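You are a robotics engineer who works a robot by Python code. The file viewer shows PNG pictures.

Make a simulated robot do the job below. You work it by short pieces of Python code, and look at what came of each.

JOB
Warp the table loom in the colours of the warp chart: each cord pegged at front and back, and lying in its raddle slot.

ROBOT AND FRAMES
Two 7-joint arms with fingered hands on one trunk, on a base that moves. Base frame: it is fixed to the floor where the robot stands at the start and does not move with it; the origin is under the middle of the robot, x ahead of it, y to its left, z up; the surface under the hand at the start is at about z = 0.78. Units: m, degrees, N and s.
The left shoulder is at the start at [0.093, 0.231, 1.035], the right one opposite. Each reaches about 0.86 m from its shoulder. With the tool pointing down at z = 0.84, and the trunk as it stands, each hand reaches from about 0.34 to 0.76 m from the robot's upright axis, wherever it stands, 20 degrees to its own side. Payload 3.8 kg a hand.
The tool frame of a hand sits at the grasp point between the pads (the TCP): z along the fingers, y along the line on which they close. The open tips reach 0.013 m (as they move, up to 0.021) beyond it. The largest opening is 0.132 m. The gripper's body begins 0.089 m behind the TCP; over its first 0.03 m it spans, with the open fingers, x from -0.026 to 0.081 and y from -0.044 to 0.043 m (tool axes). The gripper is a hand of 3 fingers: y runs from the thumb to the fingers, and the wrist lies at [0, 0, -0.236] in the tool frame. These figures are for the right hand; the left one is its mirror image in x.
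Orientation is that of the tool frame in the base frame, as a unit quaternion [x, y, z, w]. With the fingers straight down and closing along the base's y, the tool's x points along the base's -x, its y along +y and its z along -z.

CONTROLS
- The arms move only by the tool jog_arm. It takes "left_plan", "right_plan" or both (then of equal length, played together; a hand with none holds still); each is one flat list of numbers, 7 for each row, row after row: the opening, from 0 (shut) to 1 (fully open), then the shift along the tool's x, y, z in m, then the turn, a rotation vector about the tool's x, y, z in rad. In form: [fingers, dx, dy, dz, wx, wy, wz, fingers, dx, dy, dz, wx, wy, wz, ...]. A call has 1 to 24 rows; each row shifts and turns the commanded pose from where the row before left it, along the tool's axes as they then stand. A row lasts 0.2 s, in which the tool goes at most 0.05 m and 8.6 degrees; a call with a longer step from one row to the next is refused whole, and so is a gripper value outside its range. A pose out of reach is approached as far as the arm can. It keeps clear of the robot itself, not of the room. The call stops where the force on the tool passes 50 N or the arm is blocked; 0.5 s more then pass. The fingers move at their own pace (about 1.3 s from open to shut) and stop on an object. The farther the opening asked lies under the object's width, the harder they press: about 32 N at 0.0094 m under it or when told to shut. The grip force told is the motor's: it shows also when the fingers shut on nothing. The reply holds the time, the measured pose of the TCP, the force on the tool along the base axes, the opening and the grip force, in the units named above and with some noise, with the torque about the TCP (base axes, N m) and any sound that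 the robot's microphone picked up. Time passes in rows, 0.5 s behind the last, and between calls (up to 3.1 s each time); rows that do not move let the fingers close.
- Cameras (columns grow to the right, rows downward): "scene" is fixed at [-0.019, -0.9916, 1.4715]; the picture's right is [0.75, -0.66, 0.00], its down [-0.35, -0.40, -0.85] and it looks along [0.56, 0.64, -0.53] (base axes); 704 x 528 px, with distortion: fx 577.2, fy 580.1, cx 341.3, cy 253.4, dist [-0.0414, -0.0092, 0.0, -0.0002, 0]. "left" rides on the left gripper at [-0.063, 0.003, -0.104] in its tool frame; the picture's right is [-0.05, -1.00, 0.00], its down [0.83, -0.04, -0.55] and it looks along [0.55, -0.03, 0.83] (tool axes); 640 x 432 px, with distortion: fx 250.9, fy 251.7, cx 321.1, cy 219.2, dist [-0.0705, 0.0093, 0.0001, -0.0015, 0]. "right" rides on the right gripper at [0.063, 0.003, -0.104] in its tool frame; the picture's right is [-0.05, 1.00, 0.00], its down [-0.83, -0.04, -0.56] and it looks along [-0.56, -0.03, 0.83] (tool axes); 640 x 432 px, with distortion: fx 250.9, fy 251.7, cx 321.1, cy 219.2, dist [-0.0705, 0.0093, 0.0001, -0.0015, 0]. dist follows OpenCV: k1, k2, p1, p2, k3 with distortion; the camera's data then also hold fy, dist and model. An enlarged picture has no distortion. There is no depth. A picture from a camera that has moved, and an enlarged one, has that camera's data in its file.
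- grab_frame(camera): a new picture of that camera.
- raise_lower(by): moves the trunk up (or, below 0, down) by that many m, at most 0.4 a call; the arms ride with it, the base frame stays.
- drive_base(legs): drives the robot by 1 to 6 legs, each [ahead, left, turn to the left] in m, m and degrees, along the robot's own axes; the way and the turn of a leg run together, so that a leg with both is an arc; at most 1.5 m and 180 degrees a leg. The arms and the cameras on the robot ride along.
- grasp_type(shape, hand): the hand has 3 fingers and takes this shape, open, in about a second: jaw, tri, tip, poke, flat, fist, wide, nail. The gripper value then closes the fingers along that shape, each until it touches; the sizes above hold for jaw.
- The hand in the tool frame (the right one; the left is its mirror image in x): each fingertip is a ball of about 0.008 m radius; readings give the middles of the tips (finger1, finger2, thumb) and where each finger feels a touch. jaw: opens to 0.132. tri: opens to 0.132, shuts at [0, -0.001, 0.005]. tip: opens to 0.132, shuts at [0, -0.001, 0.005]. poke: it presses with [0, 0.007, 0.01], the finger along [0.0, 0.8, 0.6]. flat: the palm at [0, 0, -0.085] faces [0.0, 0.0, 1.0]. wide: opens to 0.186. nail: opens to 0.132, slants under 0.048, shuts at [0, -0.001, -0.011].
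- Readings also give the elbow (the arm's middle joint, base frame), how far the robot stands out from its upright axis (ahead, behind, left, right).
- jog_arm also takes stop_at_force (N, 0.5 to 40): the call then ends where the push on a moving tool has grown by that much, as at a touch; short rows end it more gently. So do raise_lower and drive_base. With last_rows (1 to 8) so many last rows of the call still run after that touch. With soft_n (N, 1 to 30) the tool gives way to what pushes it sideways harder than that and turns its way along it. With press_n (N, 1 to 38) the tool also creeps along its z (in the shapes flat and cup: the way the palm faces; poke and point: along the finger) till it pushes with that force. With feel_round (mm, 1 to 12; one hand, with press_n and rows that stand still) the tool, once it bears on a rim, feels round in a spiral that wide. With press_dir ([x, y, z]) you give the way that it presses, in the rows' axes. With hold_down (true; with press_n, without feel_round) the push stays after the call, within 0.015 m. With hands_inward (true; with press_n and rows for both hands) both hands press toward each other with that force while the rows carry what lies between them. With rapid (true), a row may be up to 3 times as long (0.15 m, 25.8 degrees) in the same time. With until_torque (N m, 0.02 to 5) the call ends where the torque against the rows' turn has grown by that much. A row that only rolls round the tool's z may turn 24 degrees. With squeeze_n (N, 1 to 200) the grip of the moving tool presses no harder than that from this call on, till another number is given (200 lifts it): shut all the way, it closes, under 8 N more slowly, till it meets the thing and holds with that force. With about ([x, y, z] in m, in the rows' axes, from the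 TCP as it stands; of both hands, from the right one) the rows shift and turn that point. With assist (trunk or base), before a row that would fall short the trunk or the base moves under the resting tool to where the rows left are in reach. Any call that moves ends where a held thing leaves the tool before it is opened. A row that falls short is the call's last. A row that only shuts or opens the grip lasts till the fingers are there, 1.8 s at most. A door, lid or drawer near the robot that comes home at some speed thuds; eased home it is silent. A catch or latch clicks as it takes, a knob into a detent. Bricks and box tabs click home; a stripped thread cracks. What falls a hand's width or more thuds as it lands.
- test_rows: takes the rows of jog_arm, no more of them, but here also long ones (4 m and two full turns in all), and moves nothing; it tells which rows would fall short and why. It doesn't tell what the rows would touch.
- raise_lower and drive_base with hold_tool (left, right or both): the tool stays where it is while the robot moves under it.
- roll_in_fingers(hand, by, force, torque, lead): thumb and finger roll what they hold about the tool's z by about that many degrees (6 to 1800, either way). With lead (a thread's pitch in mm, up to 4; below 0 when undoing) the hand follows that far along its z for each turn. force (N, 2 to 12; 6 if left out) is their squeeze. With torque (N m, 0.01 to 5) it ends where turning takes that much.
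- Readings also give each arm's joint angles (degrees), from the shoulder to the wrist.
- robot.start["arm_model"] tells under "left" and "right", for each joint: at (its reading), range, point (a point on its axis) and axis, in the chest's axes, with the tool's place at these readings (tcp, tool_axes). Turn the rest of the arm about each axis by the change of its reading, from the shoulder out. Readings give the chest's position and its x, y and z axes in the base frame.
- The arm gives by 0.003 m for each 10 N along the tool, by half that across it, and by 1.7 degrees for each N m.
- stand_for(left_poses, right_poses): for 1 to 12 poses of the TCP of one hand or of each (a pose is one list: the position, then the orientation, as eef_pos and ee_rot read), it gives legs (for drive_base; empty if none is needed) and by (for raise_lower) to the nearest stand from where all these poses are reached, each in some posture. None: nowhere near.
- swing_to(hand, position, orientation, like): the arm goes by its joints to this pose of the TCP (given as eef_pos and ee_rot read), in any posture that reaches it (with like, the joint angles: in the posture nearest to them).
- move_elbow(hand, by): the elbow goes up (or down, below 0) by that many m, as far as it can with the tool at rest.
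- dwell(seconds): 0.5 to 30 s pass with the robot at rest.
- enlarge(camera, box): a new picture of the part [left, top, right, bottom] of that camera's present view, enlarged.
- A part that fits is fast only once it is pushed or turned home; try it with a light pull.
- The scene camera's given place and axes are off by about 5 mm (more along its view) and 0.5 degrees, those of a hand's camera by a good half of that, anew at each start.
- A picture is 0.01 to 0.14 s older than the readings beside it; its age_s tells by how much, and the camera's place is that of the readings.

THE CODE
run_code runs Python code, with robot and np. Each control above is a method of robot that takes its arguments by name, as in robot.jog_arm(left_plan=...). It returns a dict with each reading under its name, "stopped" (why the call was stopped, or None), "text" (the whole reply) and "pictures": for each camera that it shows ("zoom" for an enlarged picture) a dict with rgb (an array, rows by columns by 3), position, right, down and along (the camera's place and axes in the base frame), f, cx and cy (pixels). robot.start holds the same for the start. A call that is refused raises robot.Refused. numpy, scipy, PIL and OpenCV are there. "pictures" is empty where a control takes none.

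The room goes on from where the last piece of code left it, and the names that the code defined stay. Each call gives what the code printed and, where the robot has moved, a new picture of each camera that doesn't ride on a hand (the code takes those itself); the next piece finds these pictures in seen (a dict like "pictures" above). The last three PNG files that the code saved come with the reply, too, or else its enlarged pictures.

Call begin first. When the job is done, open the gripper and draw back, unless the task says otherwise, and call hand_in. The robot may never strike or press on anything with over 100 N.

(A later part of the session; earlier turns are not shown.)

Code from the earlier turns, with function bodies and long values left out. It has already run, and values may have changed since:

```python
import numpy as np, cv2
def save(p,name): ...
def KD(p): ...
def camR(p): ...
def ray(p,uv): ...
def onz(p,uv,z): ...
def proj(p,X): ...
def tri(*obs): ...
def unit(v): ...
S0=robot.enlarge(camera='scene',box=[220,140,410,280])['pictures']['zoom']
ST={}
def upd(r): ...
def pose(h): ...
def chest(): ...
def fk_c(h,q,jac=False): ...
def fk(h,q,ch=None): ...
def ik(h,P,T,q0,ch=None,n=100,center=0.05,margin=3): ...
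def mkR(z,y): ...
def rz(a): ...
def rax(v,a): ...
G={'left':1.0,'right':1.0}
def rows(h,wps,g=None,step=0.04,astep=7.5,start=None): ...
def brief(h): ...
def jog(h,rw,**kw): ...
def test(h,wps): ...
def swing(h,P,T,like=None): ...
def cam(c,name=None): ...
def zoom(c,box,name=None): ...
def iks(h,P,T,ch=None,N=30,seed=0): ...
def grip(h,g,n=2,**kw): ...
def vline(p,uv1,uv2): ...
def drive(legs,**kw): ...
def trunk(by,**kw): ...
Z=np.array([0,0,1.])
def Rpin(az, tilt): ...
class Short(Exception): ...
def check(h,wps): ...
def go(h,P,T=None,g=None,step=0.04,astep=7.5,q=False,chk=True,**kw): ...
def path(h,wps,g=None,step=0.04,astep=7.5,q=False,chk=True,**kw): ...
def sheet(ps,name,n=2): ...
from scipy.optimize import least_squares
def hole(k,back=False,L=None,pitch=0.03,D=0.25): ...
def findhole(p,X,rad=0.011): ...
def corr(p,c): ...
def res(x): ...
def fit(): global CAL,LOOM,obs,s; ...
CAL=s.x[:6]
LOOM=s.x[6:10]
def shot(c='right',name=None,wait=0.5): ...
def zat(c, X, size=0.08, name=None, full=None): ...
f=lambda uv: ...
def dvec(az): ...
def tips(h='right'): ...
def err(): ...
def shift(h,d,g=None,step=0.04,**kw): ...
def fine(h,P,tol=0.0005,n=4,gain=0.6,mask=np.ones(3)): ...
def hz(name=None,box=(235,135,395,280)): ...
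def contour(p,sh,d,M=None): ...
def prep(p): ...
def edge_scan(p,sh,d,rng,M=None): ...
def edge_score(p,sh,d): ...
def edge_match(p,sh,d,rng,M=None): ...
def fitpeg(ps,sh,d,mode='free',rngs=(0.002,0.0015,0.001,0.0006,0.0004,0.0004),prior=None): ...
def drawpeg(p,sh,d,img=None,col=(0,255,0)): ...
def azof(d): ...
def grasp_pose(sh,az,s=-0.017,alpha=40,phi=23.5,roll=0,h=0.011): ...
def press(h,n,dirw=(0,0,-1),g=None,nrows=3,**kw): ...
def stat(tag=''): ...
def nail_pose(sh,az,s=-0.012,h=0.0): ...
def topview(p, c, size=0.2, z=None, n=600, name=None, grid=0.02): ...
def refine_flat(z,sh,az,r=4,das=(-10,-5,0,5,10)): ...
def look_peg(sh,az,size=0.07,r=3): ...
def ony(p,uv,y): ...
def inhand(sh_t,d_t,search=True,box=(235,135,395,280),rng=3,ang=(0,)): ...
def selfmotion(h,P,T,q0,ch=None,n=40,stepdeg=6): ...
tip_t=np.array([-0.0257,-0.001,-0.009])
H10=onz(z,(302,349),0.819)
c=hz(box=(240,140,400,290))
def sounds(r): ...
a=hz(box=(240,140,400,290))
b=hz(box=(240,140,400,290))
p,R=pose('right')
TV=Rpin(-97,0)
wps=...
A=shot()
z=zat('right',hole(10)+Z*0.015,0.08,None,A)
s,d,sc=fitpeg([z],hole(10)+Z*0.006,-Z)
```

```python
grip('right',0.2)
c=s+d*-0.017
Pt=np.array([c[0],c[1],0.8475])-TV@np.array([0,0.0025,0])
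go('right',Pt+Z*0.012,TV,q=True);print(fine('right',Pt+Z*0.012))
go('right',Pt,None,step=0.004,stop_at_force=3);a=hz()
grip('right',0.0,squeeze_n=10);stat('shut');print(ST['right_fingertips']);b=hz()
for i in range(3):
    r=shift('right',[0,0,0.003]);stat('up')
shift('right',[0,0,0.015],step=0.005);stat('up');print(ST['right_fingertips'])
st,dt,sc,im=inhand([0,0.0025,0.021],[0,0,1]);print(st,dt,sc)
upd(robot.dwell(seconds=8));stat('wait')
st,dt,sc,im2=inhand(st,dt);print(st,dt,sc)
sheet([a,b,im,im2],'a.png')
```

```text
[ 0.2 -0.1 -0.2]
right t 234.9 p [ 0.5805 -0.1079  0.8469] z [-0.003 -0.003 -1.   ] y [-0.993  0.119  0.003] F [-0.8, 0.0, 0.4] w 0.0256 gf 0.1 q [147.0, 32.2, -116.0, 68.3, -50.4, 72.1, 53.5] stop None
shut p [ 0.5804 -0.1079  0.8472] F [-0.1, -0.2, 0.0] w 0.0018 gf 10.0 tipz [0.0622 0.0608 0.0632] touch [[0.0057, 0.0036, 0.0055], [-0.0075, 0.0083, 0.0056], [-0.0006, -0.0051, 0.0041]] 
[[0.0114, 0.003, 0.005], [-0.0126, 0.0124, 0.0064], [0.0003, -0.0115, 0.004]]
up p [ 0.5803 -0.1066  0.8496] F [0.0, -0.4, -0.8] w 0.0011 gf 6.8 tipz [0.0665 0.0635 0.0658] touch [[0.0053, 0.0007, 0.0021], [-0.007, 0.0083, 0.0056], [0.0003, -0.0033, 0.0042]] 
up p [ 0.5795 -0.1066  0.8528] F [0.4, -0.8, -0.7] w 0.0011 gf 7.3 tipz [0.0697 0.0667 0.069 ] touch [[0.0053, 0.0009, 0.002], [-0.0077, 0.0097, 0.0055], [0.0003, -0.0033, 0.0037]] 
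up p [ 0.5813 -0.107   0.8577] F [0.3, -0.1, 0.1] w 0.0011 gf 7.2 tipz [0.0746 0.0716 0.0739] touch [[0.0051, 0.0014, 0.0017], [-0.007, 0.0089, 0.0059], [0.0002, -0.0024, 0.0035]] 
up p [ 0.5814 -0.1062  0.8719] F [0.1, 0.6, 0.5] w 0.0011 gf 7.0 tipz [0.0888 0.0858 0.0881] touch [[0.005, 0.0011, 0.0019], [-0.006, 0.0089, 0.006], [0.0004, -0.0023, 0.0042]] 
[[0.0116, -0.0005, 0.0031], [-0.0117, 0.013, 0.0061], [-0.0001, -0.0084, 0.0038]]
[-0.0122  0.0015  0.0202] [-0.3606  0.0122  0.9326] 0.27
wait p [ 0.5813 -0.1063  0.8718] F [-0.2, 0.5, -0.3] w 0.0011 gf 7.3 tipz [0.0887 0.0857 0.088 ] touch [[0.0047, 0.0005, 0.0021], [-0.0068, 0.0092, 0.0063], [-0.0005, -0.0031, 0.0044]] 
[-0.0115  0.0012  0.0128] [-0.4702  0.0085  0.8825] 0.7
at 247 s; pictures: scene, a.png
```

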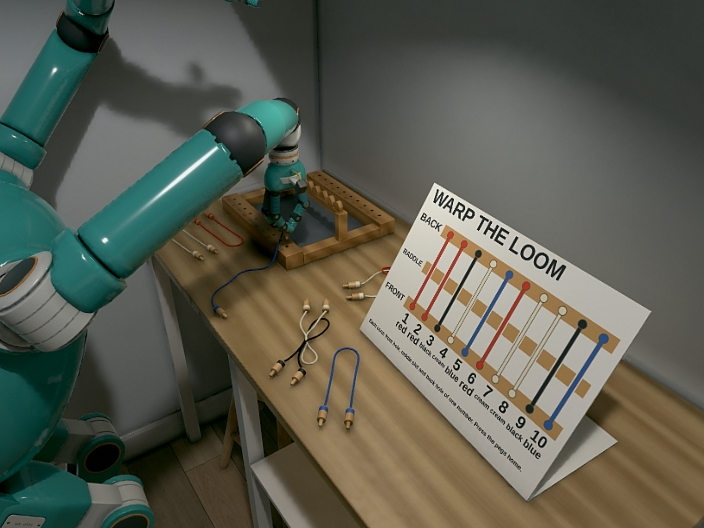

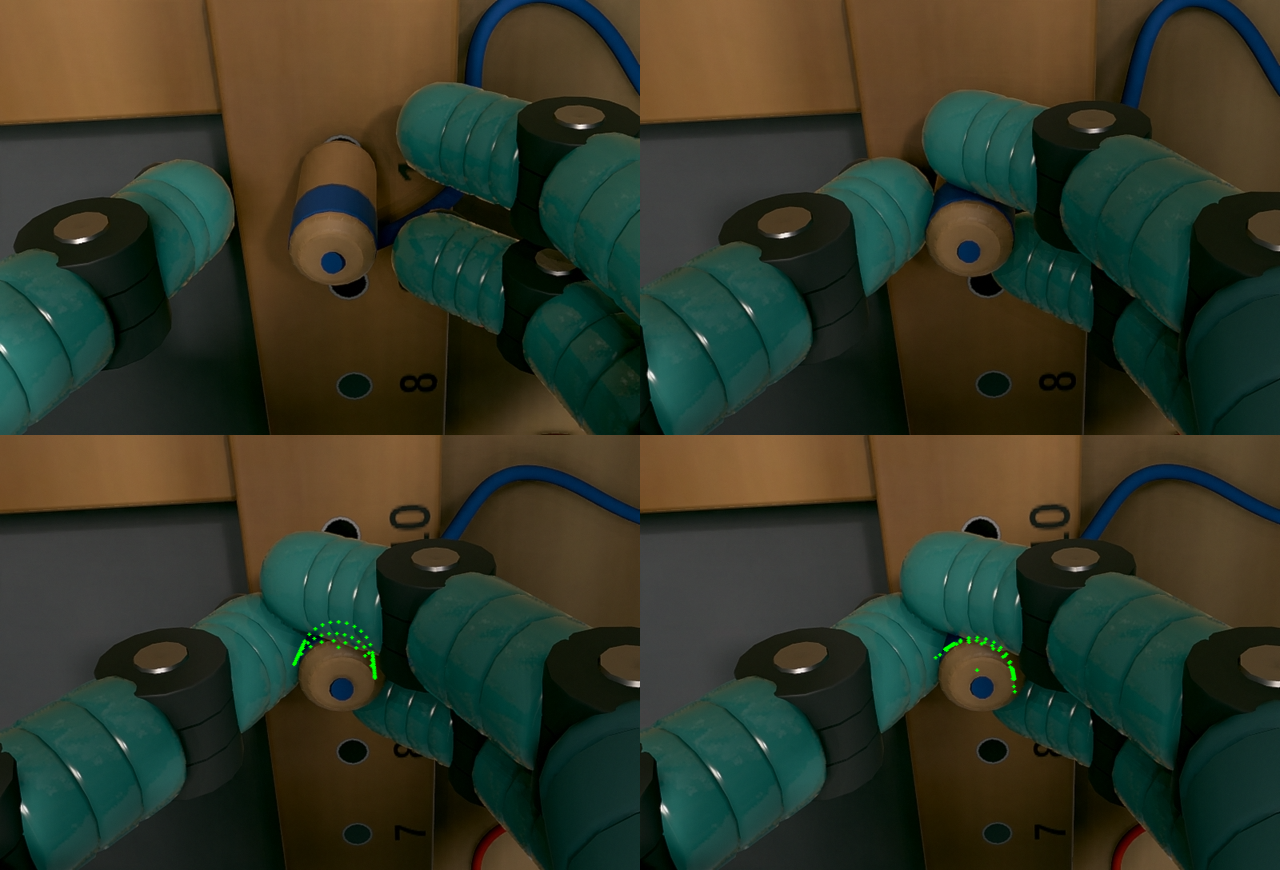

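```python
p,R=pose('right')
go('right',p+np.array([-0.06,-0.04,0.0]),R,step=0.02)
p,R=pose('right')
a=zat('scene',p,0.1);b=zat('left',p,0.1);sheet([a,b],'a.png')
```

```text
right t 248.7 p [ 0.5199 -0.1481  0.8707] z [ 0.004  0.001 -1.   ] y [-0.993  0.121 -0.004] F [-0.5, -0.2, 0.4] w 0.0011 gf 6.8 q [153.1, 45.3, -115.5, 90.6, -54.5, 68.9, 61.9] stop None
at 249 s; pictures: scene, a.png
```

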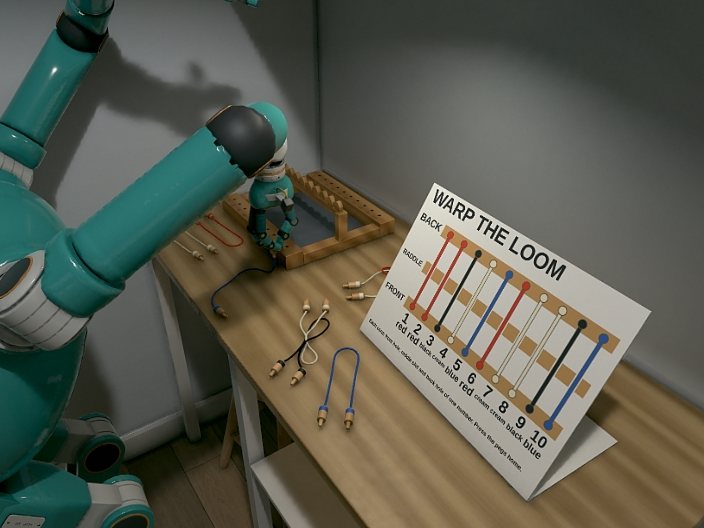

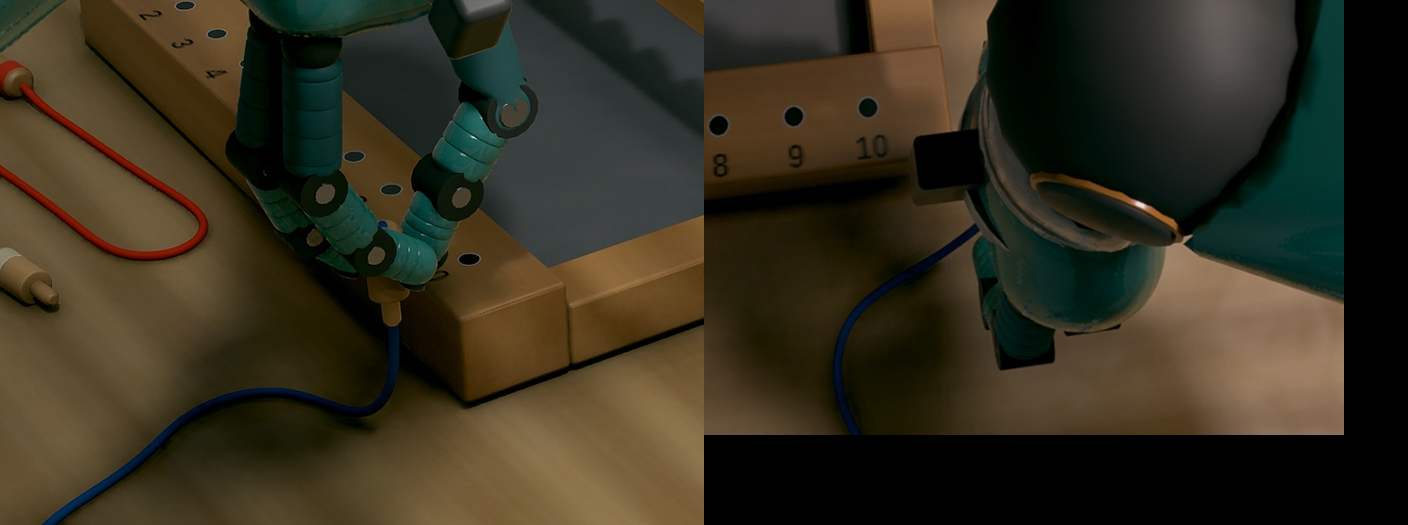

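```python
Bs=[(368,136),(390,151),(413,166),(436,181),(460,196),(485,213),(510,229),(536,246),(563,264),(590,283)]
Fs={2:(73,240),3:(93,258),4:(113,276),5:(134,294),6:(156,314),7:(178,334),8:(201,354),9:(224,375),10:(248,397)}
LOOM[2]=0.8192
def res(x):
    c=corr(S0,x[:6])
    return np.concatenate([proj(c,hole(k+1,True,D=x[6]))-np.array(u) for k,u in enumerate(Bs)]+[proj(c,hole(k))-np.array(u) for k,u in Fs.items()]+[x[:3]/0.006*0.5,x[3:6]/0.009*0.5])
r=least_squares(res,np.r_[np.zeros(6),0.25],x_scale=0.001);print(r.x,np.abs(r.fun).max(),r.fun.std())
SCAL=r.x[:6]
def zat(c,X,size=0.08,name=None,full=None):
    cal={'right':CAL,'scene':SCAL,'left':np.zeros(6)}[c]
    p=full or corr(cam(c),cal)
    uv=proj(p,X);d=(np.array(X)-p['position'])@p['along'];H,W=p['rgb'].shape[:2]
    w=min(max(size/d*p['f'],W/6),W);h=w*H/W
    x0=np.clip(uv[0]-w/2,0,W-w);y0=np.clip(uv[1]-h/2,0,H-h)
    z=zoom(c,[x0,y0,x0+w,y0+h],name)
    if c!='scene': z['tool']=pose(c)
    return corr(z,cal)
def crop(z,X,half=0.03,k=3,im=None):
    im=z['rgb'] if im is None else im
    uv=proj(z,X);h=half/((X-z['position'])@z['along'])*z['f']
    q=dict(z);q.pop('_g',None);k=200/h
    M=np.array([[k,0,200-k*uv[0]],[0,k,200-k*uv[1]]]);q['rgb']=cv2.warpAffine(im,M,(400,400),flags=cv2.INTER_CUBIC)
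    q['f']=z['f']*k;q['fy']=z.get('fy',z['f'])*k;q['cx']=z['cx']*k+M[0,2];q['cy']=z['cy']*k+M[1,2];return q
P=hole(10)+Z*0.05+np.array([-0.01,-0.0,0]);Vs=[]
for a_ in (-97,-160,-30):
    go('right',P,Rpin(a_,0),q=True);upd(robot.dwell(seconds=0.5));p,R=pose('right')
    z=crop(zat('scene',p,0.1),p+R@np.array([0,0,0.018]));z['tool']=(p,R);Vs.append(z)
sheet([drawpeg(z,z['tool'][0]+z['tool'][1]@np.array([-0.002,0.003,0.021]),z['tool'][1][:,2]) for z in Vs],'a.png',3)
```

```text
[-0.0024  0.0013 -0.0004 -0.0057 -0.0101  0.0014  0.2488] 0.7894803938315249 0.3435958692833382
at 257 s; pictures: scene, a.png
```

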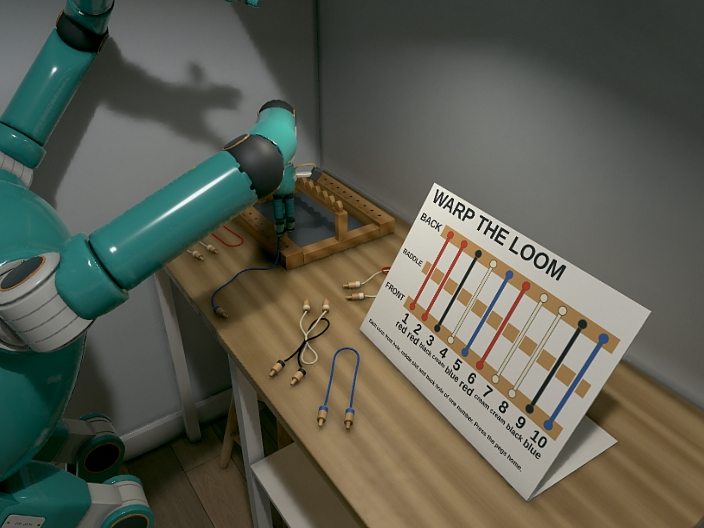

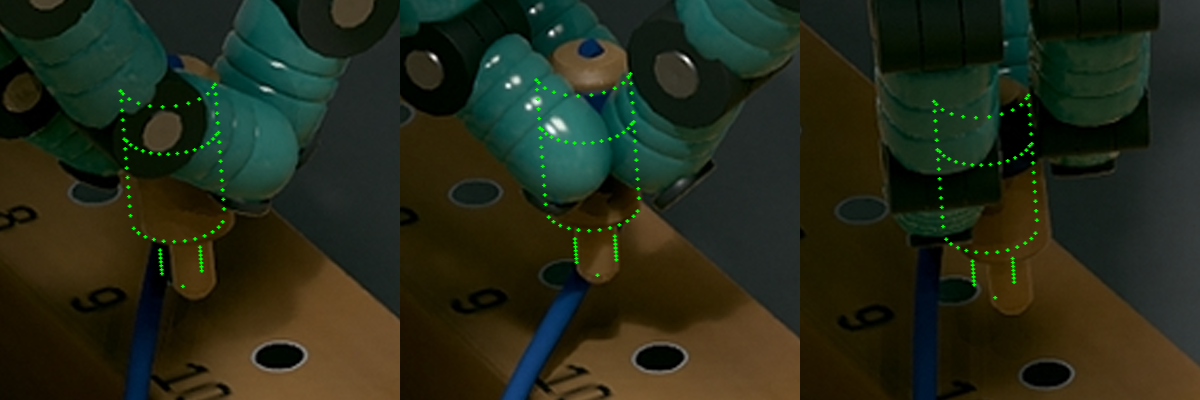

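```python
def totool(z):
    p,R=z['tool'];q=dict(z);q['position']=R.T@(z['position']-p)
    for k in('right','down','along'): q[k]=R.T@z[k]
    return q
tip_t,e=tri(*[(totool(z),u) for z,u in zip(Vs,[(195,293),(199,277),(212,308)])]);print(tip_t,e)
Pt=hole(10)+Z*0.012-TV@tip_t
go('right',Pt,TV,q=True);p,R=pose('right');Pt=hole(10)+Z*0.004-R@tip_t
go('right',Pt,None,q=True,step=0.004);print(fine('right',Pt))
a=hz(box=(240,110,400,290));p,R=pose('right');b=crop(zat('scene',p,0.1),hole(10))
shift('right',[0,0,-0.010],step=0.001,stop_at_force=3);stat('down');p,R=pose('right');print(p+R@tip_t-hole(10))
c=crop(zat('scene',p,0.1),hole(10));sheet([a,b,c],'a.png',3)
```

```text
[-0.0004  0.0025  0.0338] [0.0006, 0.0014, 0.0016]
[ 0.1  0.4 -0.2]
down p [ 0.5801 -0.1053  0.8472] F [-0.4, 0.6, 1.1] w 0.0011 gf 9.2 tipz [0.0641 0.061  0.0641] touch [None, [-0.007, 0.0087, 0.0044], [-0.0002, -0.0026, 0.0039]] stopped in row 11 (right hand): the force on the tool changed by as much as was asked; the commanded pose now lies on the row's line, as far along as the tool got
[-0.0007  0.0007 -0.0058]
at 264 s; pictures: scene, a.png
```

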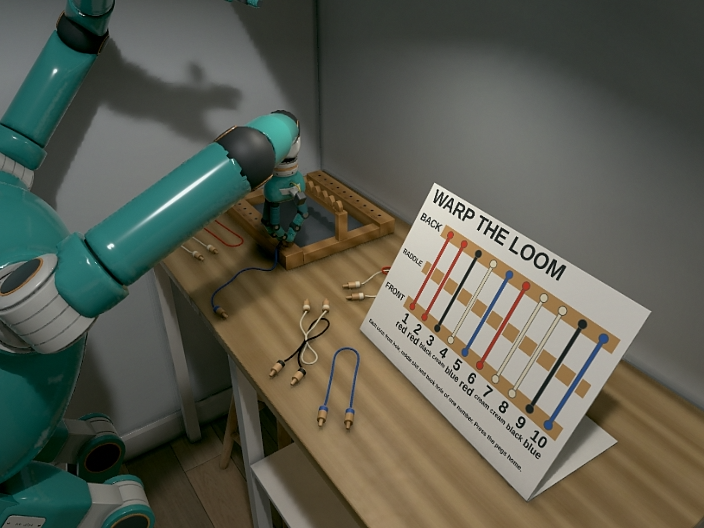

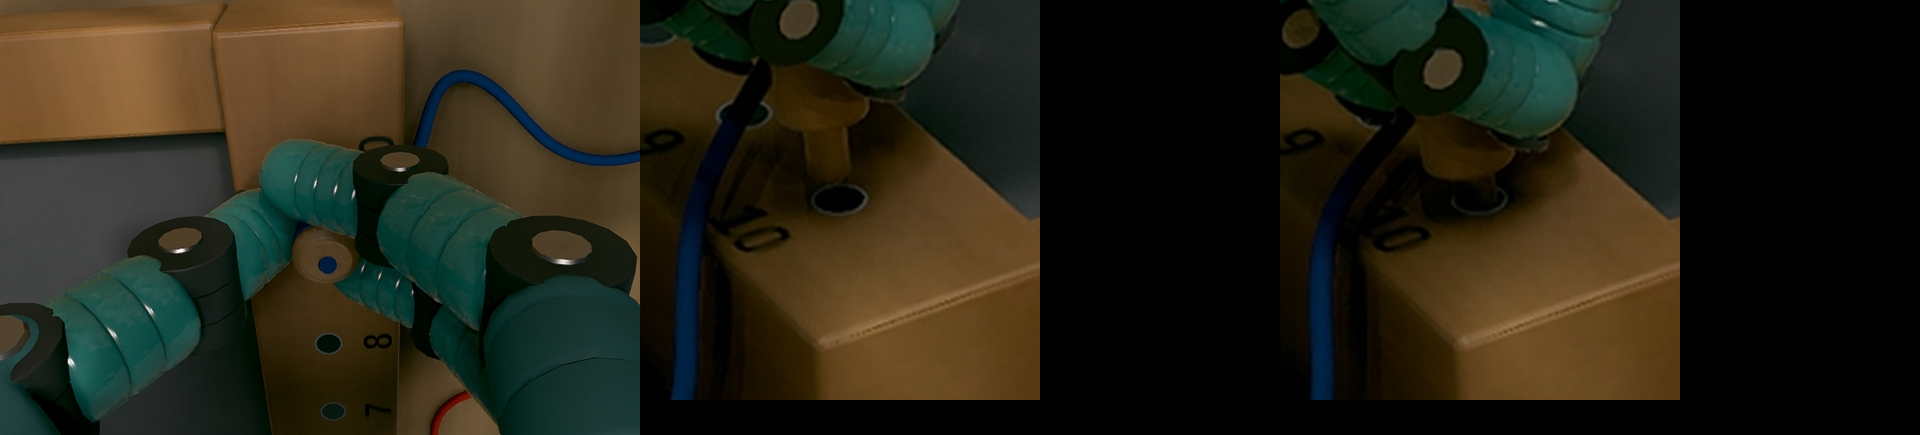

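```python
grip('right',0.17,squeeze_n=200)
Pt=hole(10)+Z*0.029-TV@np.array([0.0005,0.002,0])
print(fine('right',Pt))
ims=[]
for g in (0.035,):
    grip('right',g);stat('g%.3f'%g);print(ST['right_fingertips']);ims.append(hz())
shift('right',[0,0,0.015],step=0.004);stat('up');print(ST['right_fingertips']);ims.append(hz())
upd(robot.dwell(seconds=8));stat('wait');ims.append(hz())
p,R=pose('right');ims.append(crop(zat('scene',p,0.1),p-Z*0.02))
sheet(ims,'a.png')
```

```text
[-1.5  1.1 -0.7]
g0.035 p [ 0.579  -0.1041  0.8478] F [0.3, -0.6, 0.7] w 0.0046 gf 3.0 tipz [0.0626 0.0622 0.0635] touch [[0.0062, 0.0077, 0.0051], [-0.006, 0.0074, 0.0048], [0.001, -0.0032, 0.0039]] 
[[0.0124, 0.0117, 0.0052], [-0.0117, 0.0101, 0.0056], [-0.0002, -0.009, 0.0043]]
up p [ 0.5799 -0.1038  0.8632] F [0.6, -0.7, 0.9] w 0.0031 gf 1.1 tipz [0.078  0.0773 0.0787] touch [[0.0062, 0.0075, 0.0053], [-0.0059, 0.0071, 0.0048], [0.0005, -0.0037, 0.0047]] 
[[0.0124, 0.0117, 0.0052], [-0.0118, 0.0095, 0.0059], [-0.0002, -0.0116, 0.0045]]
wait p [ 0.5798 -0.1038  0.8629] F [-1.2, -0.5, -0.2] w 0.0029 gf 0.4 tipz [0.0777 0.077  0.0784] touch [[0.006, 0.0082, 0.005], [-0.006, 0.0073, 0.0045], [0.0007, -0.0039, 0.0048]]
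at 278 s; pictures: scene, a.png
```

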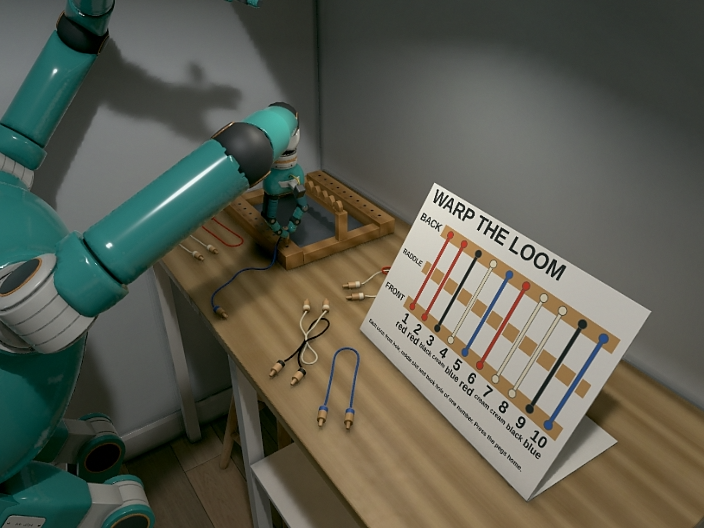

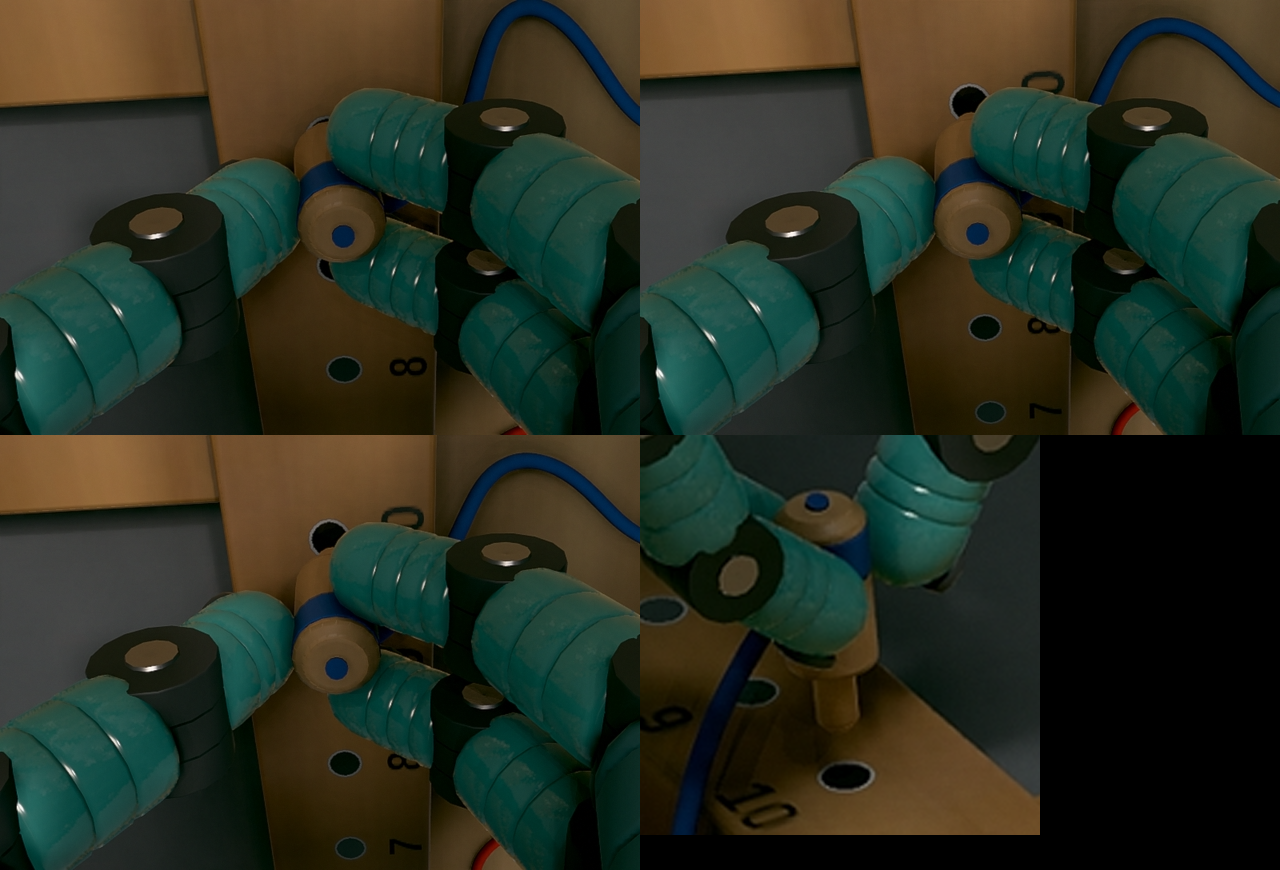

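```python
shift('right',[0,0,-0.015],step=0.002,stop_at_force=3);stat('down')
grip('right',0.15)
Pt=hole(10)+Z*0.029-TV@np.array([0.0005,0.003,0])
print(fine('right',Pt))
ims=[]
grip('right',0.015);stat('g');print(ST['right_fingertips']);ims.append(hz())
shift('right',[0,0,0.015],step=0.004);stat('up');print(ST['right_fingertips']);ims.append(hz())
upd(robot.dwell(seconds=8));stat('wait');ims.append(hz())
p,R=pose('right');ims.append(crop(zat('scene',p,0.1),p-Z*0.02))
sheet(ims,'a.png')
```

```text
down p [ 0.5797 -0.1038  0.8502] F [-0.7, 1.0, 2.1] w 0.0029 gf 0.5 tipz [0.065  0.065  0.0657] touch [[0.0057, 0.0075, 0.0048], [-0.0059, 0.0064, 0.0049], [0.0012, -0.0038, 0.005]] 
[-1.3 -0.1 -1.2]
g p [ 0.582  -0.1059  0.8482] F [1.2, -0.6, 1.4] w 0.0001 gf 25.7 tipz [0.066  0.0657 0.0679] touch [[0.007, 0.0099, -0.003], [-0.0074, 0.0147, -0.0052], [0.0026, 0.0022, 0.0012]] 
[[0.0122, 0.003, 0.0022], [-0.0119, 0.0039, 0.0025], [0.0003, 0.0, 0.0003]]
up p [ 0.5809 -0.1032  0.8627] F [-0.5, -0.3, -0.7] w 0.0001 gf 22.1 tipz [0.0791 0.0802 0.0815] touch [None, [-0.0071, 0.0148, -0.0049], None] 
[[0.0129, 0.0017, 0.0036], [-0.0119, 0.0039, 0.0025], [0.0, 0.0003, 0.0012]]
wait p [ 0.5808 -0.1033  0.8627] F [0.0, 0.4, 0.0] w 0.0001 gf 22.2 tipz [0.0791 0.0802 0.0815] touch [None, [-0.0073, 0.0149, -0.0048], None]
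at 293 s; pictures: scene, a.png
```

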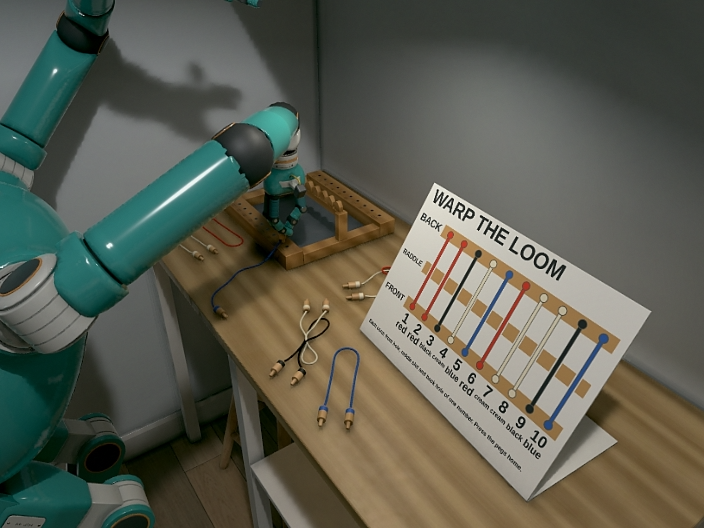

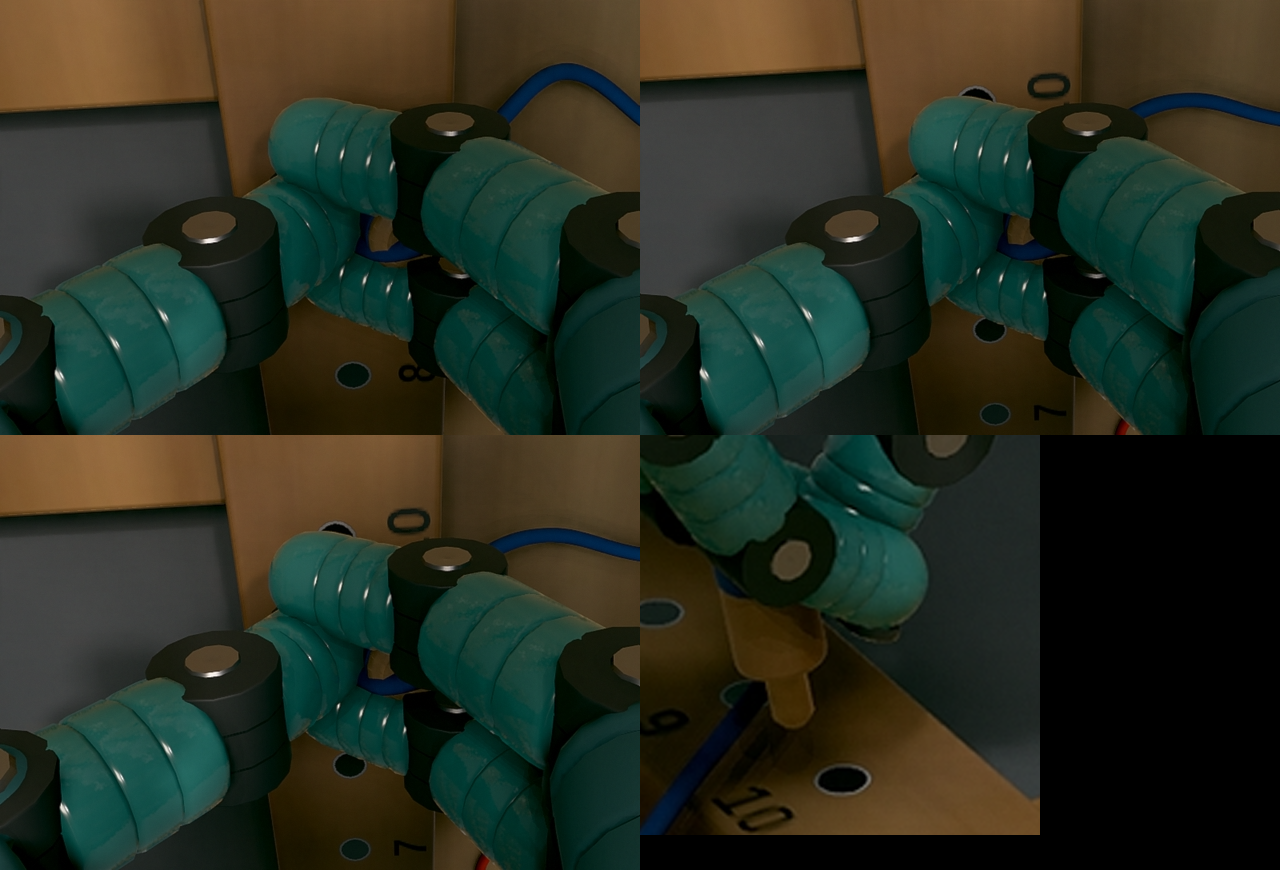

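```python
go('right',[0.50,-0.13,0.87],Rpin(-97,0),step=0.02,q=True)
go('right',[0.47,-0.19,0.825],Rpin(-97,0),step=0.02,q=True)
shift('right',[0,0,-0.012],step=0.002,stop_at_force=2);stat('down');a=hz()
grip('right',0.4);stat('open');b=hz(box=(200,110,460,330))
p,R=pose('right');c=zat('scene',p,0.2)
sheet([a,b,c],'a.png',3)
```

```text
down p [ 0.4705 -0.1901  0.8113] F [-0.3, 0.8, 0.8] w 0.0001 gf 22.0 tipz [0.0277 0.0288 0.0301] touch [None, [-0.0069, 0.0149, -0.005], None] 
open p [ 0.4704 -0.1901  0.8114] F [0.1, 0.7, -0.2] w 0.0583 gf 0.0 tipz [0.0266 0.0267 0.0281] touch [[0.0062, 0.0479, -0.0072], [-0.0068, 0.0479, -0.0062], None]
at 300 s; pictures: scene
```

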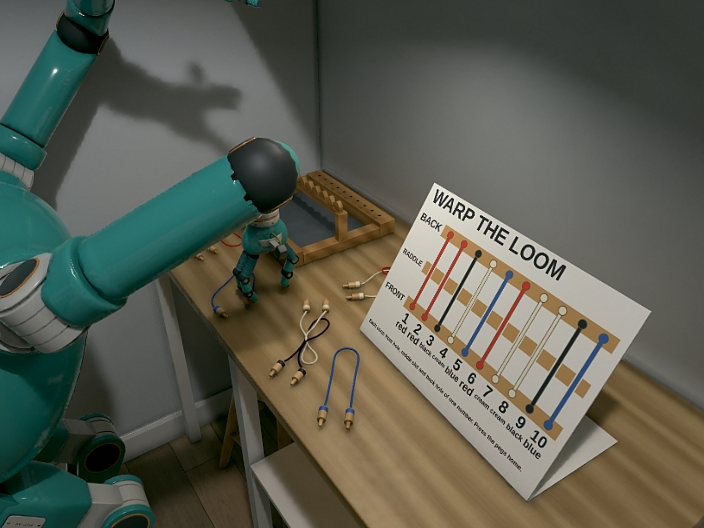

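```python
b=hz(box=(300,110,520,300));save(b,'b.png');save(c,'c.png')
```

```text
at 300 s; pictures: b.png, c.png
```

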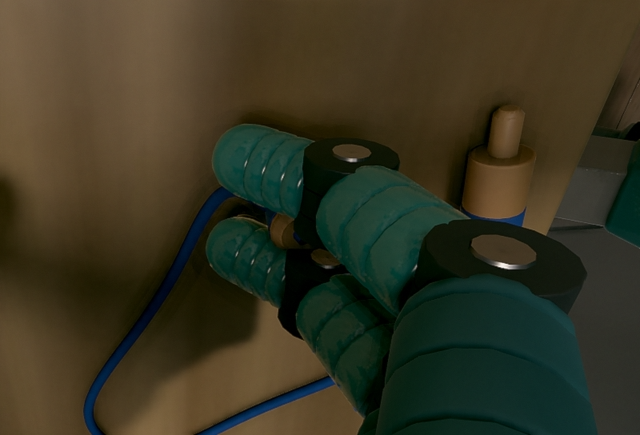

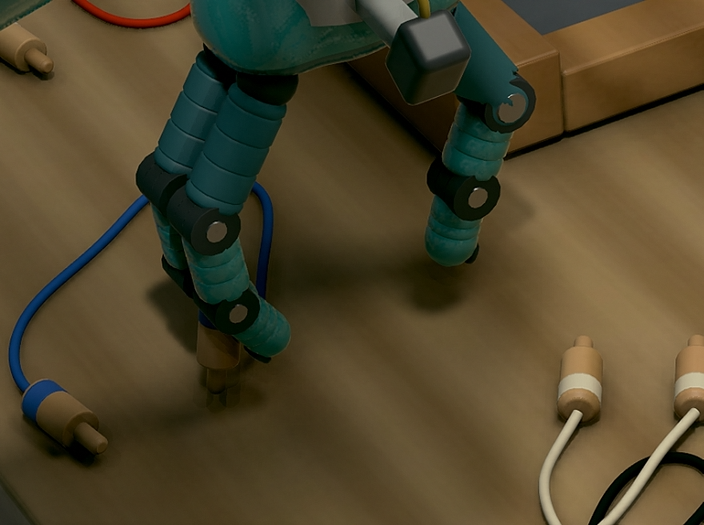

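```python
r=upd(robot.grasp_type(shape='poke',hand='right'));stat('poke');print(ST['right_fingertips'],sounds(r))
p,R=pose('right');c=zat('scene',p,0.2,'c.png');b=hz('b.png',box=(200,110,460,330))
```

```text
poke p [ 0.4704 -0.1901  0.8114] F [0.9, -0.9, 0.3] w 0.0 gf 0.1 tipz [0.0507 0.05   0.0457] touch [[0.0062, 0.0479, -0.0072], [-0.0068, 0.0479, -0.0062], None] 
[[0.0117, 0.0147, -0.0192], [-0.0123, 0.0165, -0.0186], [-0.0001, 0.0272, -0.0142]] []
at 302 s; pictures: scene, c.png, b.png
```

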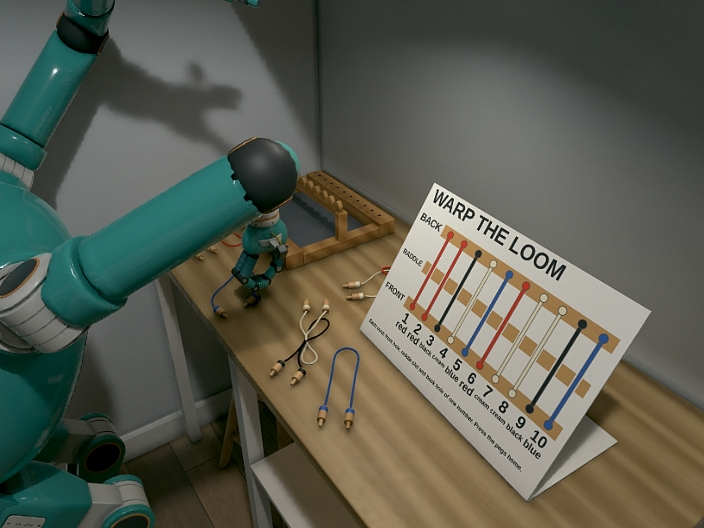

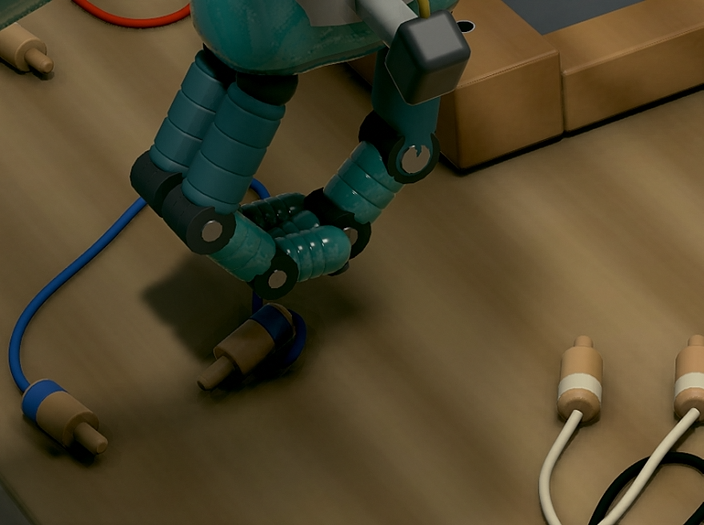

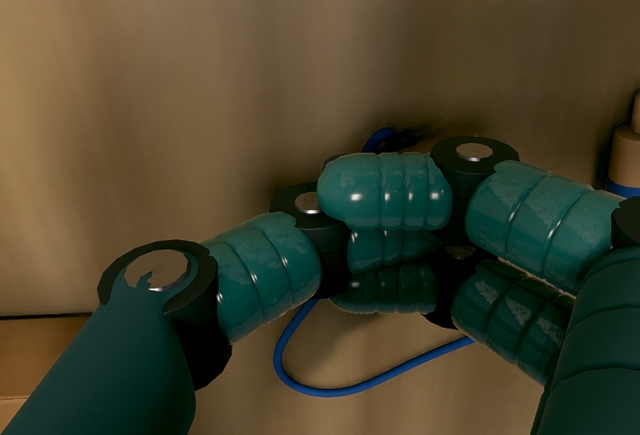

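```python
shift('right',[0,0,0.05]);upd(robot.grasp_type(shape='tip',hand='right'));G['right']=1.0
path('right',[([0.42,-0.25,0.95],Rpin(-60,0)),([0.33,-0.45,1.0],Rpin(-10,-10))])
print(ST['right_elbow'])
A=shot(name='a.png')
def base():
    b=ST['robot x, y, heading'];return np.array([b[0],b[1],0]),rz(b[2])
b,B=base()
W=[ST['left_joint angles'],[140,35,-50,95,-80,60,-20],[120,15,-25,105,-40,20,-10],[90,5,-5,120,0,0,0],[50,0,0,125,0,0,0],[10,0,0,115,0,0,0],[0,0,0,80,0,0,0],[5,3,0,45,0,0,0],[15,5,0,15,0,0,0]]
for q in W:
    P,T,pt=fk('left',q);print(q,'elbow',B.T@(pt[3]-b),'wrist',B.T@(pt[5]-b),'tcp',B.T@(P-b),'x',B.T@T[:,0],'y',B.T@T[:,1])
```

```text
right t 306.5 p [ 0.3249 -0.4521  0.9974] z [-0.169  0.033 -0.985] y [-0.174 -0.985 -0.003] F [-0.2, 0.4, 0.3] w 0.1321 gf 0.1 q [146.3, 105.7, -84.8, 111.8, -56.4, 115.7, -42.5] stop None
[0.1201, -0.5967, 1.1232]
[161.5, 50.5, -57.9, 87.3, -109.2, 99.6, -30.7] elbow [0.3232 0.3006 1.2502] wrist [0.3236 0.0599 1.4277] tcp [0.5343 0.0249 1.3265] x [-0.4243  0.0588 -0.9036] y [ 0.1587  0.9873 -0.0102]
[140, 35, -50, 95, -80, 60, -20] elbow [0.3995 0.2325 1.1476] wrist [ 0.3721 -0.028   1.2919] tcp [ 0.3857 -0.229   1.1682] x [-0.8253  0.2544 -0.5043] y [ 0.5619  0.4611 -0.6868]
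[120, 15, -25, 105, -40, 20, -10] elbow [0.4165 0.1571 1.0184] wrist [ 0.3486 -0.0209  1.2489] tcp [ 0.2106 -0.1644  1.3763] x [-0.5696  0.7796  0.2606] y [-0.5783 -0.1548 -0.8011]
[90, 5, -5, 120, 0, 0, 0] elbow [0.3703 0.1619 0.8457] wrist [0.4016 0.0844 1.1328] tcp [0.4047 0.0314 1.3631] x [0.3725 0.9054 0.2038] y [-0.928   0.3603  0.0953]
[50, 0, 0, 125, 0, 0, 0] elbow [0.2016 0.2024 0.6968] wrist [0.4061 0.1585 0.9107] tcp [0.5509 0.1287 1.0951] x [ 0.2432  0.9694 -0.034 ] y [-0.7524  0.2106  0.6242]
[10, 0, 0, 115, 0, 0, 0] elbow [-0.0206  0.2402  0.689 ] wrist [0.2778 0.2268 0.6734] tcp [0.5137 0.2168 0.6843] x [ 0.0436  0.9988 -0.0234] y [-0.0455  0.0254  0.9986]
[0, 0, 0, 80, 0, 0, 0] elbow [-0.0737  0.2431  0.7107] wrist [0.128  0.2435 0.4899] tcp [0.3038 0.244  0.332 ] x [-0.0023  1.      0.0001] y [0.6681 0.0014 0.7441]
[5, 3, 0, 45, 0, 0, 0] elbow [-0.0471  0.2589  0.699 ] wrist [0.0164 0.266  0.4068] tcp [0.0891 0.2705 0.1819] x [0.044  0.9985 0.0339] y [ 0.9505 -0.0523  0.3064]
[15, 5, 0, 15, 0, 0, 0] elbow [0.0094 0.2657 0.6819] wrist [-0.0317  0.2847  0.3863] tcp [-0.041   0.2977  0.1504] x [0.0938 0.9943 0.0509] y [ 0.9948 -0.0916 -0.0441]
at 307 s; pictures: scene, a.png
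```

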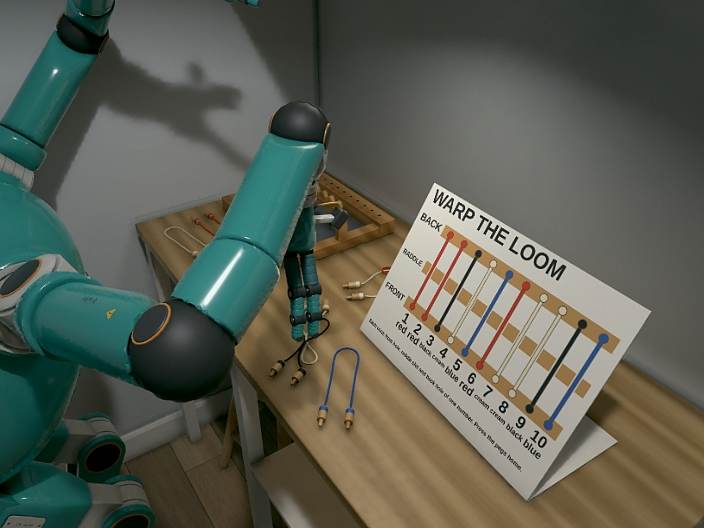

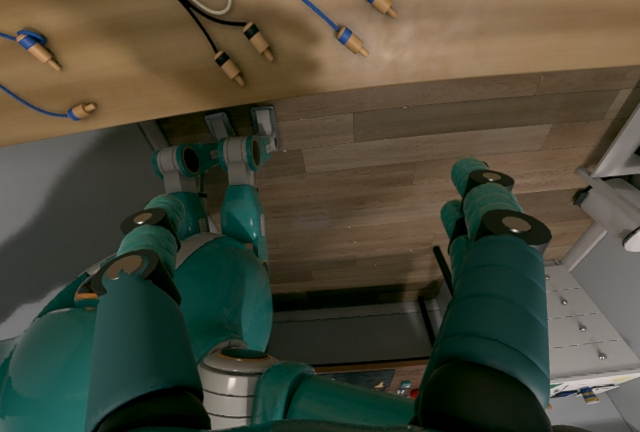

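```python
print(onz(A,(350,295),0),onz(A,(450,290),0))
drive([[-0.3,-0.12,0]])
b,B=base()
W=[np.array(ST['left_joint angles']),[140,35,-40,85,-100,60,-25],[115,22,-22,90,-70,30,-15],[85,12,-8,95,-30,10,0],[55,6,0,95,0,0,0],[30,4,0,85,0,0,0],[20,3,0,55,0,0,0],[15,2,0,20,0,0,0]]
W=[np.array(w,float) for w in W]
for q in W:
    P,T,pt=fk('left',q);print(q,'elbow',B.T@(pt[3]-b),'wrist',B.T@(pt[5]-b),'tcp',B.T@(P-b))
print(B.T@(pose('right')[0]-b))
```

```text
[-1.5414 -0.2874  0.    ] [-1.7041 -1.14    0.    ]
base [-0.3083, -0.1377, -6.0] out [0.565, 0.287, 0.374, 0.601] chest [-0.2575, -0.1429, 1.0119] stop None
[ 161.5   50.5  -57.9   87.3 -109.2   99.6  -30.7] elbow [0.3176 0.3017 1.2515] wrist [0.3193 0.0609 1.4289] tcp [0.5301 0.027  1.3276]
[ 140.   35.  -40.   85. -100.   60.  -25.] elbow [0.3925 0.2368 1.1527] wrist [0.3985 0.0134 1.3516] tcp [ 0.4875 -0.1978  1.2938]
[115.  22. -22.  90. -70.  30. -15.] elbow [0.4187 0.2049 1.0013] wrist [0.4686 0.0228 1.2333] tcp [ 0.4316 -0.1883  1.333 ]
[ 85.  12.  -8.  95. -30.  10.   0.] elbow [0.3619 0.2077 0.828 ] wrist [0.5271 0.0818 1.0432] tcp [ 0.6015 -0.0298  1.2378]
[55.  6.  0. 95.  0.  0.  0.] elbow [0.23   0.2285 0.7104] wrist [0.5012 0.158  0.815 ] tcp [0.7061 0.1029 0.9191]
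[30.  4.  0. 85.  0.  0.  0.] elbow [0.0898 0.2483 0.6747] wrist [0.3777 0.2087 0.6039] tcp [0.6095 0.1762 0.5709]
[20.  3.  0. 55.  0.  0.  0.] elbow [0.0314 0.2509 0.6776] wrist [0.2093 0.2361 0.4376] tcp [0.3678 0.2225 0.2628]
[15.  2.  0. 20.  0.  0.  0.] elbow [0.0025 0.2484 0.6827] wrist [-0.0141  0.2499  0.3841] tcp [-0.0039  0.2494  0.148 ]
[ 0.369  -0.3651  0.9981]
at 310 s; pictures: scene
```

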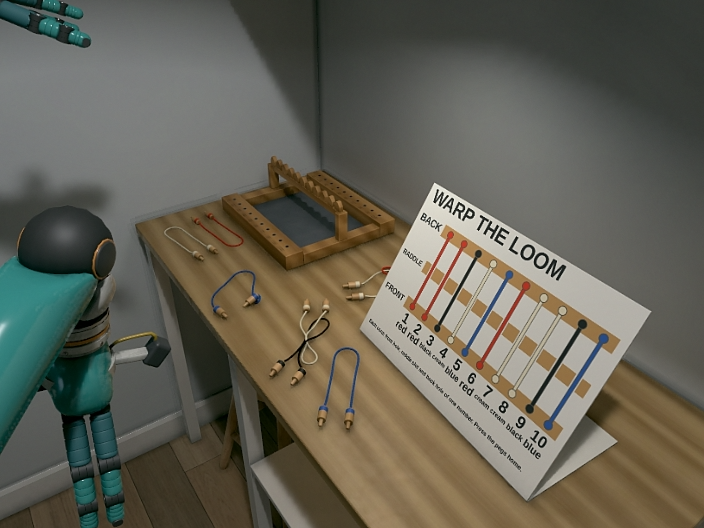

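```python
drive([[-0.22,0,0]])
W[1]=np.array([140,35,-40,85,-100,40,-25.]);W[2]=np.array([115,22,-18,90,-70,10,-15.])
for q in W[1:]:
    P,T,pt=fk('left',q);swing('left',P,T,q)
    if ST['stopped']: break
print(ST['stands out'])
```

```text
base [-0.5242, -0.1172, -6.0] out [0.565, 0.287, 0.374, 0.601] chest [-0.4743, -0.1218, 1.0107] stop None
Traceback (most recent call last):
  File "code56", line 5, in <module>
    P,T,pt=fk('left',q);swing('left',P,T,q)
                        ~~~~~^^^^^^^^^^^^^^
Refused: it found no way there; nothing moved
at 312 s; pictures: scene
```

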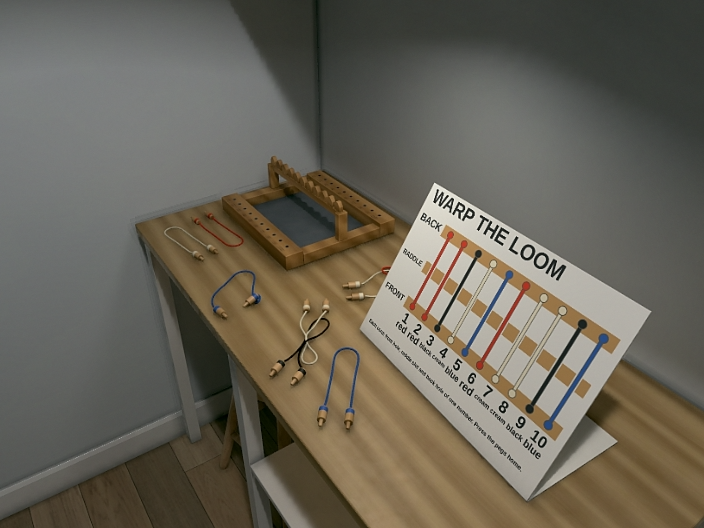

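```python
W2=[[140,40,-40,70,-130,70,-20],[115,28,-22,65,-130,40,-10],[85,15,-8,65,-100,10,0],[55,8,0,65,-50,0,0],[30,4,0,55,0,0,0],[15,2,0,20,0,0,0]]
b,B=base()
for q in W2:
    P,T,pt=fk('left',np.array(q,float));print(q,B.T@(pt[3]-b),B.T@(P-b))
    try: swing('left',P,T,q)
    except robot.Refused as e: print('refused',e);continue
    if ST['stopped']: break
print(ST['stands out'])
```

```text
[140, 40, -40, 70, -130, 70, -20] [0.3893 0.2632 1.156 ] [ 0.6895 -0.0223  1.3299]
left t 313.7 p [ 0.1584 -0.2121  1.3299] z [ 0.84  -0.511 -0.183] y [ 0.321  0.739 -0.592] F [0.9, 0.3, -0.1] w 0.1319 gf 0.1 q [154.1, 49.5, -71.4, 71.0, -111.4, 54.8, -9.7] stop None
[115, 28, -22, 65, -130, 40, -10] [0.4198 0.2357 1.01  ] [ 0.7745 -0.069   1.2107]
left t 315.4 p [ 0.2382 -0.2657  1.2104] z [ 0.668 -0.743  0.044] y [ 0.217  0.138 -0.966] F [-0.9, 0.9, 0.2] w 0.1319 gf 0.1 q [126.0, 42.3, -55.3, 65.8, -118.4, 24.0, 10.1] stop None
[85, 15, -8, 65, -100, 10, 0] [0.3649 0.2224 0.8306] [ 0.8131 -0.0134  0.9976]
refused it found no way there; nothing moved
[55, 8, 0, 65, -50, 0, 0] [0.2322 0.2387 0.7104] [0.7518 0.1295 0.647 ]
left t 318.5 p [ 0.2368 -0.0674  0.6446] z [ 0.947 -0.314 -0.062] y [-0.228 -0.798  0.558] F [-0.8, -1.2, -1.1] w 0.1319 gf 0.0 q [54.8, 7.5, 0.9, 65.0, -59.3, 0.9, 8.3] stop None
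[30, 4, 0, 55, 0, 0, 0] [0.0898 0.2478 0.6734] [0.4893 0.197  0.3214]
left t 321.0 p [-0.0164  0.0289  0.3216] z [ 0.767 -0.183 -0.615] y [ 0.591 -0.173  0.788] F [-0.2, -1.1, -0.4] w 0.1319 gf 0.2 q [30.0, 3.9, 0.2, 55.0, -31.0, 0.0, 30.9] stop None
[15, 2, 0, 20, 0, 0, 0] [0.0024 0.2485 0.6813] [-0.0037  0.2495  0.1465]
left t 322.8 p [-0.5007  0.1317  0.148 ] z [ 0.045 -0.01  -0.999] y [ 0.983 -0.18   0.046] F [0.4, -0.4, 0.3] w 0.1319 gf 0.1 q [14.9, 2.2, -0.6, 20.0, -27.0, 0.2, 27.7] stop None
[0.477, 0.287, 0.305, 0.601]
at 323 s; pictures: scene
```

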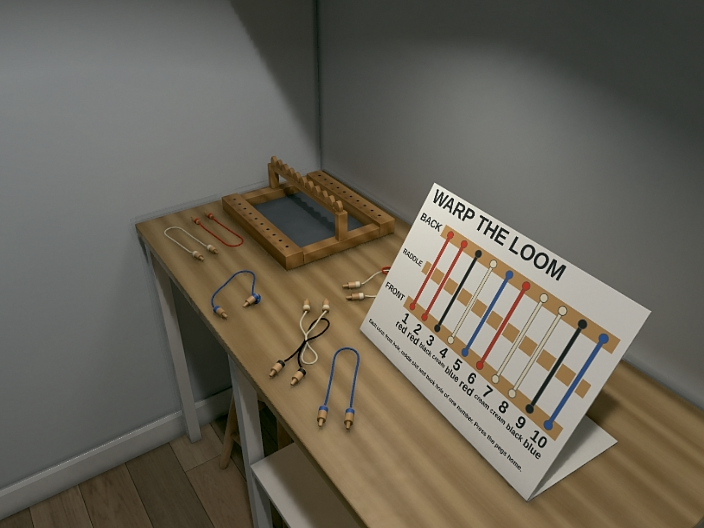

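```python
b,B=base()
path('right',[(b+B@np.array([0.42,-0.3,0.9]),Rpin(-90,0)),(b+B@np.array([0.5,-0.15,0.72]),Rpin(-175,-35))])
A=shot(name='a.png');Sf2=corr(cam('scene'),SCAL);Sa2=corr(zoom('scene',[130,250,400,528],'b.png'),SCAL)
```

```text
right t 328.2 p [-0.0421 -0.3204  0.7202] z [ 0.571  0.047 -0.82 ] y [-0.089  0.996 -0.005] F [0.8, 0.1, -0.3] w 0.1321 gf 0.0 q [89.7, 71.2, -71.7, 134.9, -141.8, 75.2, 171.8] stop None
at 329 s; pictures: scene, a.png, b.png
```

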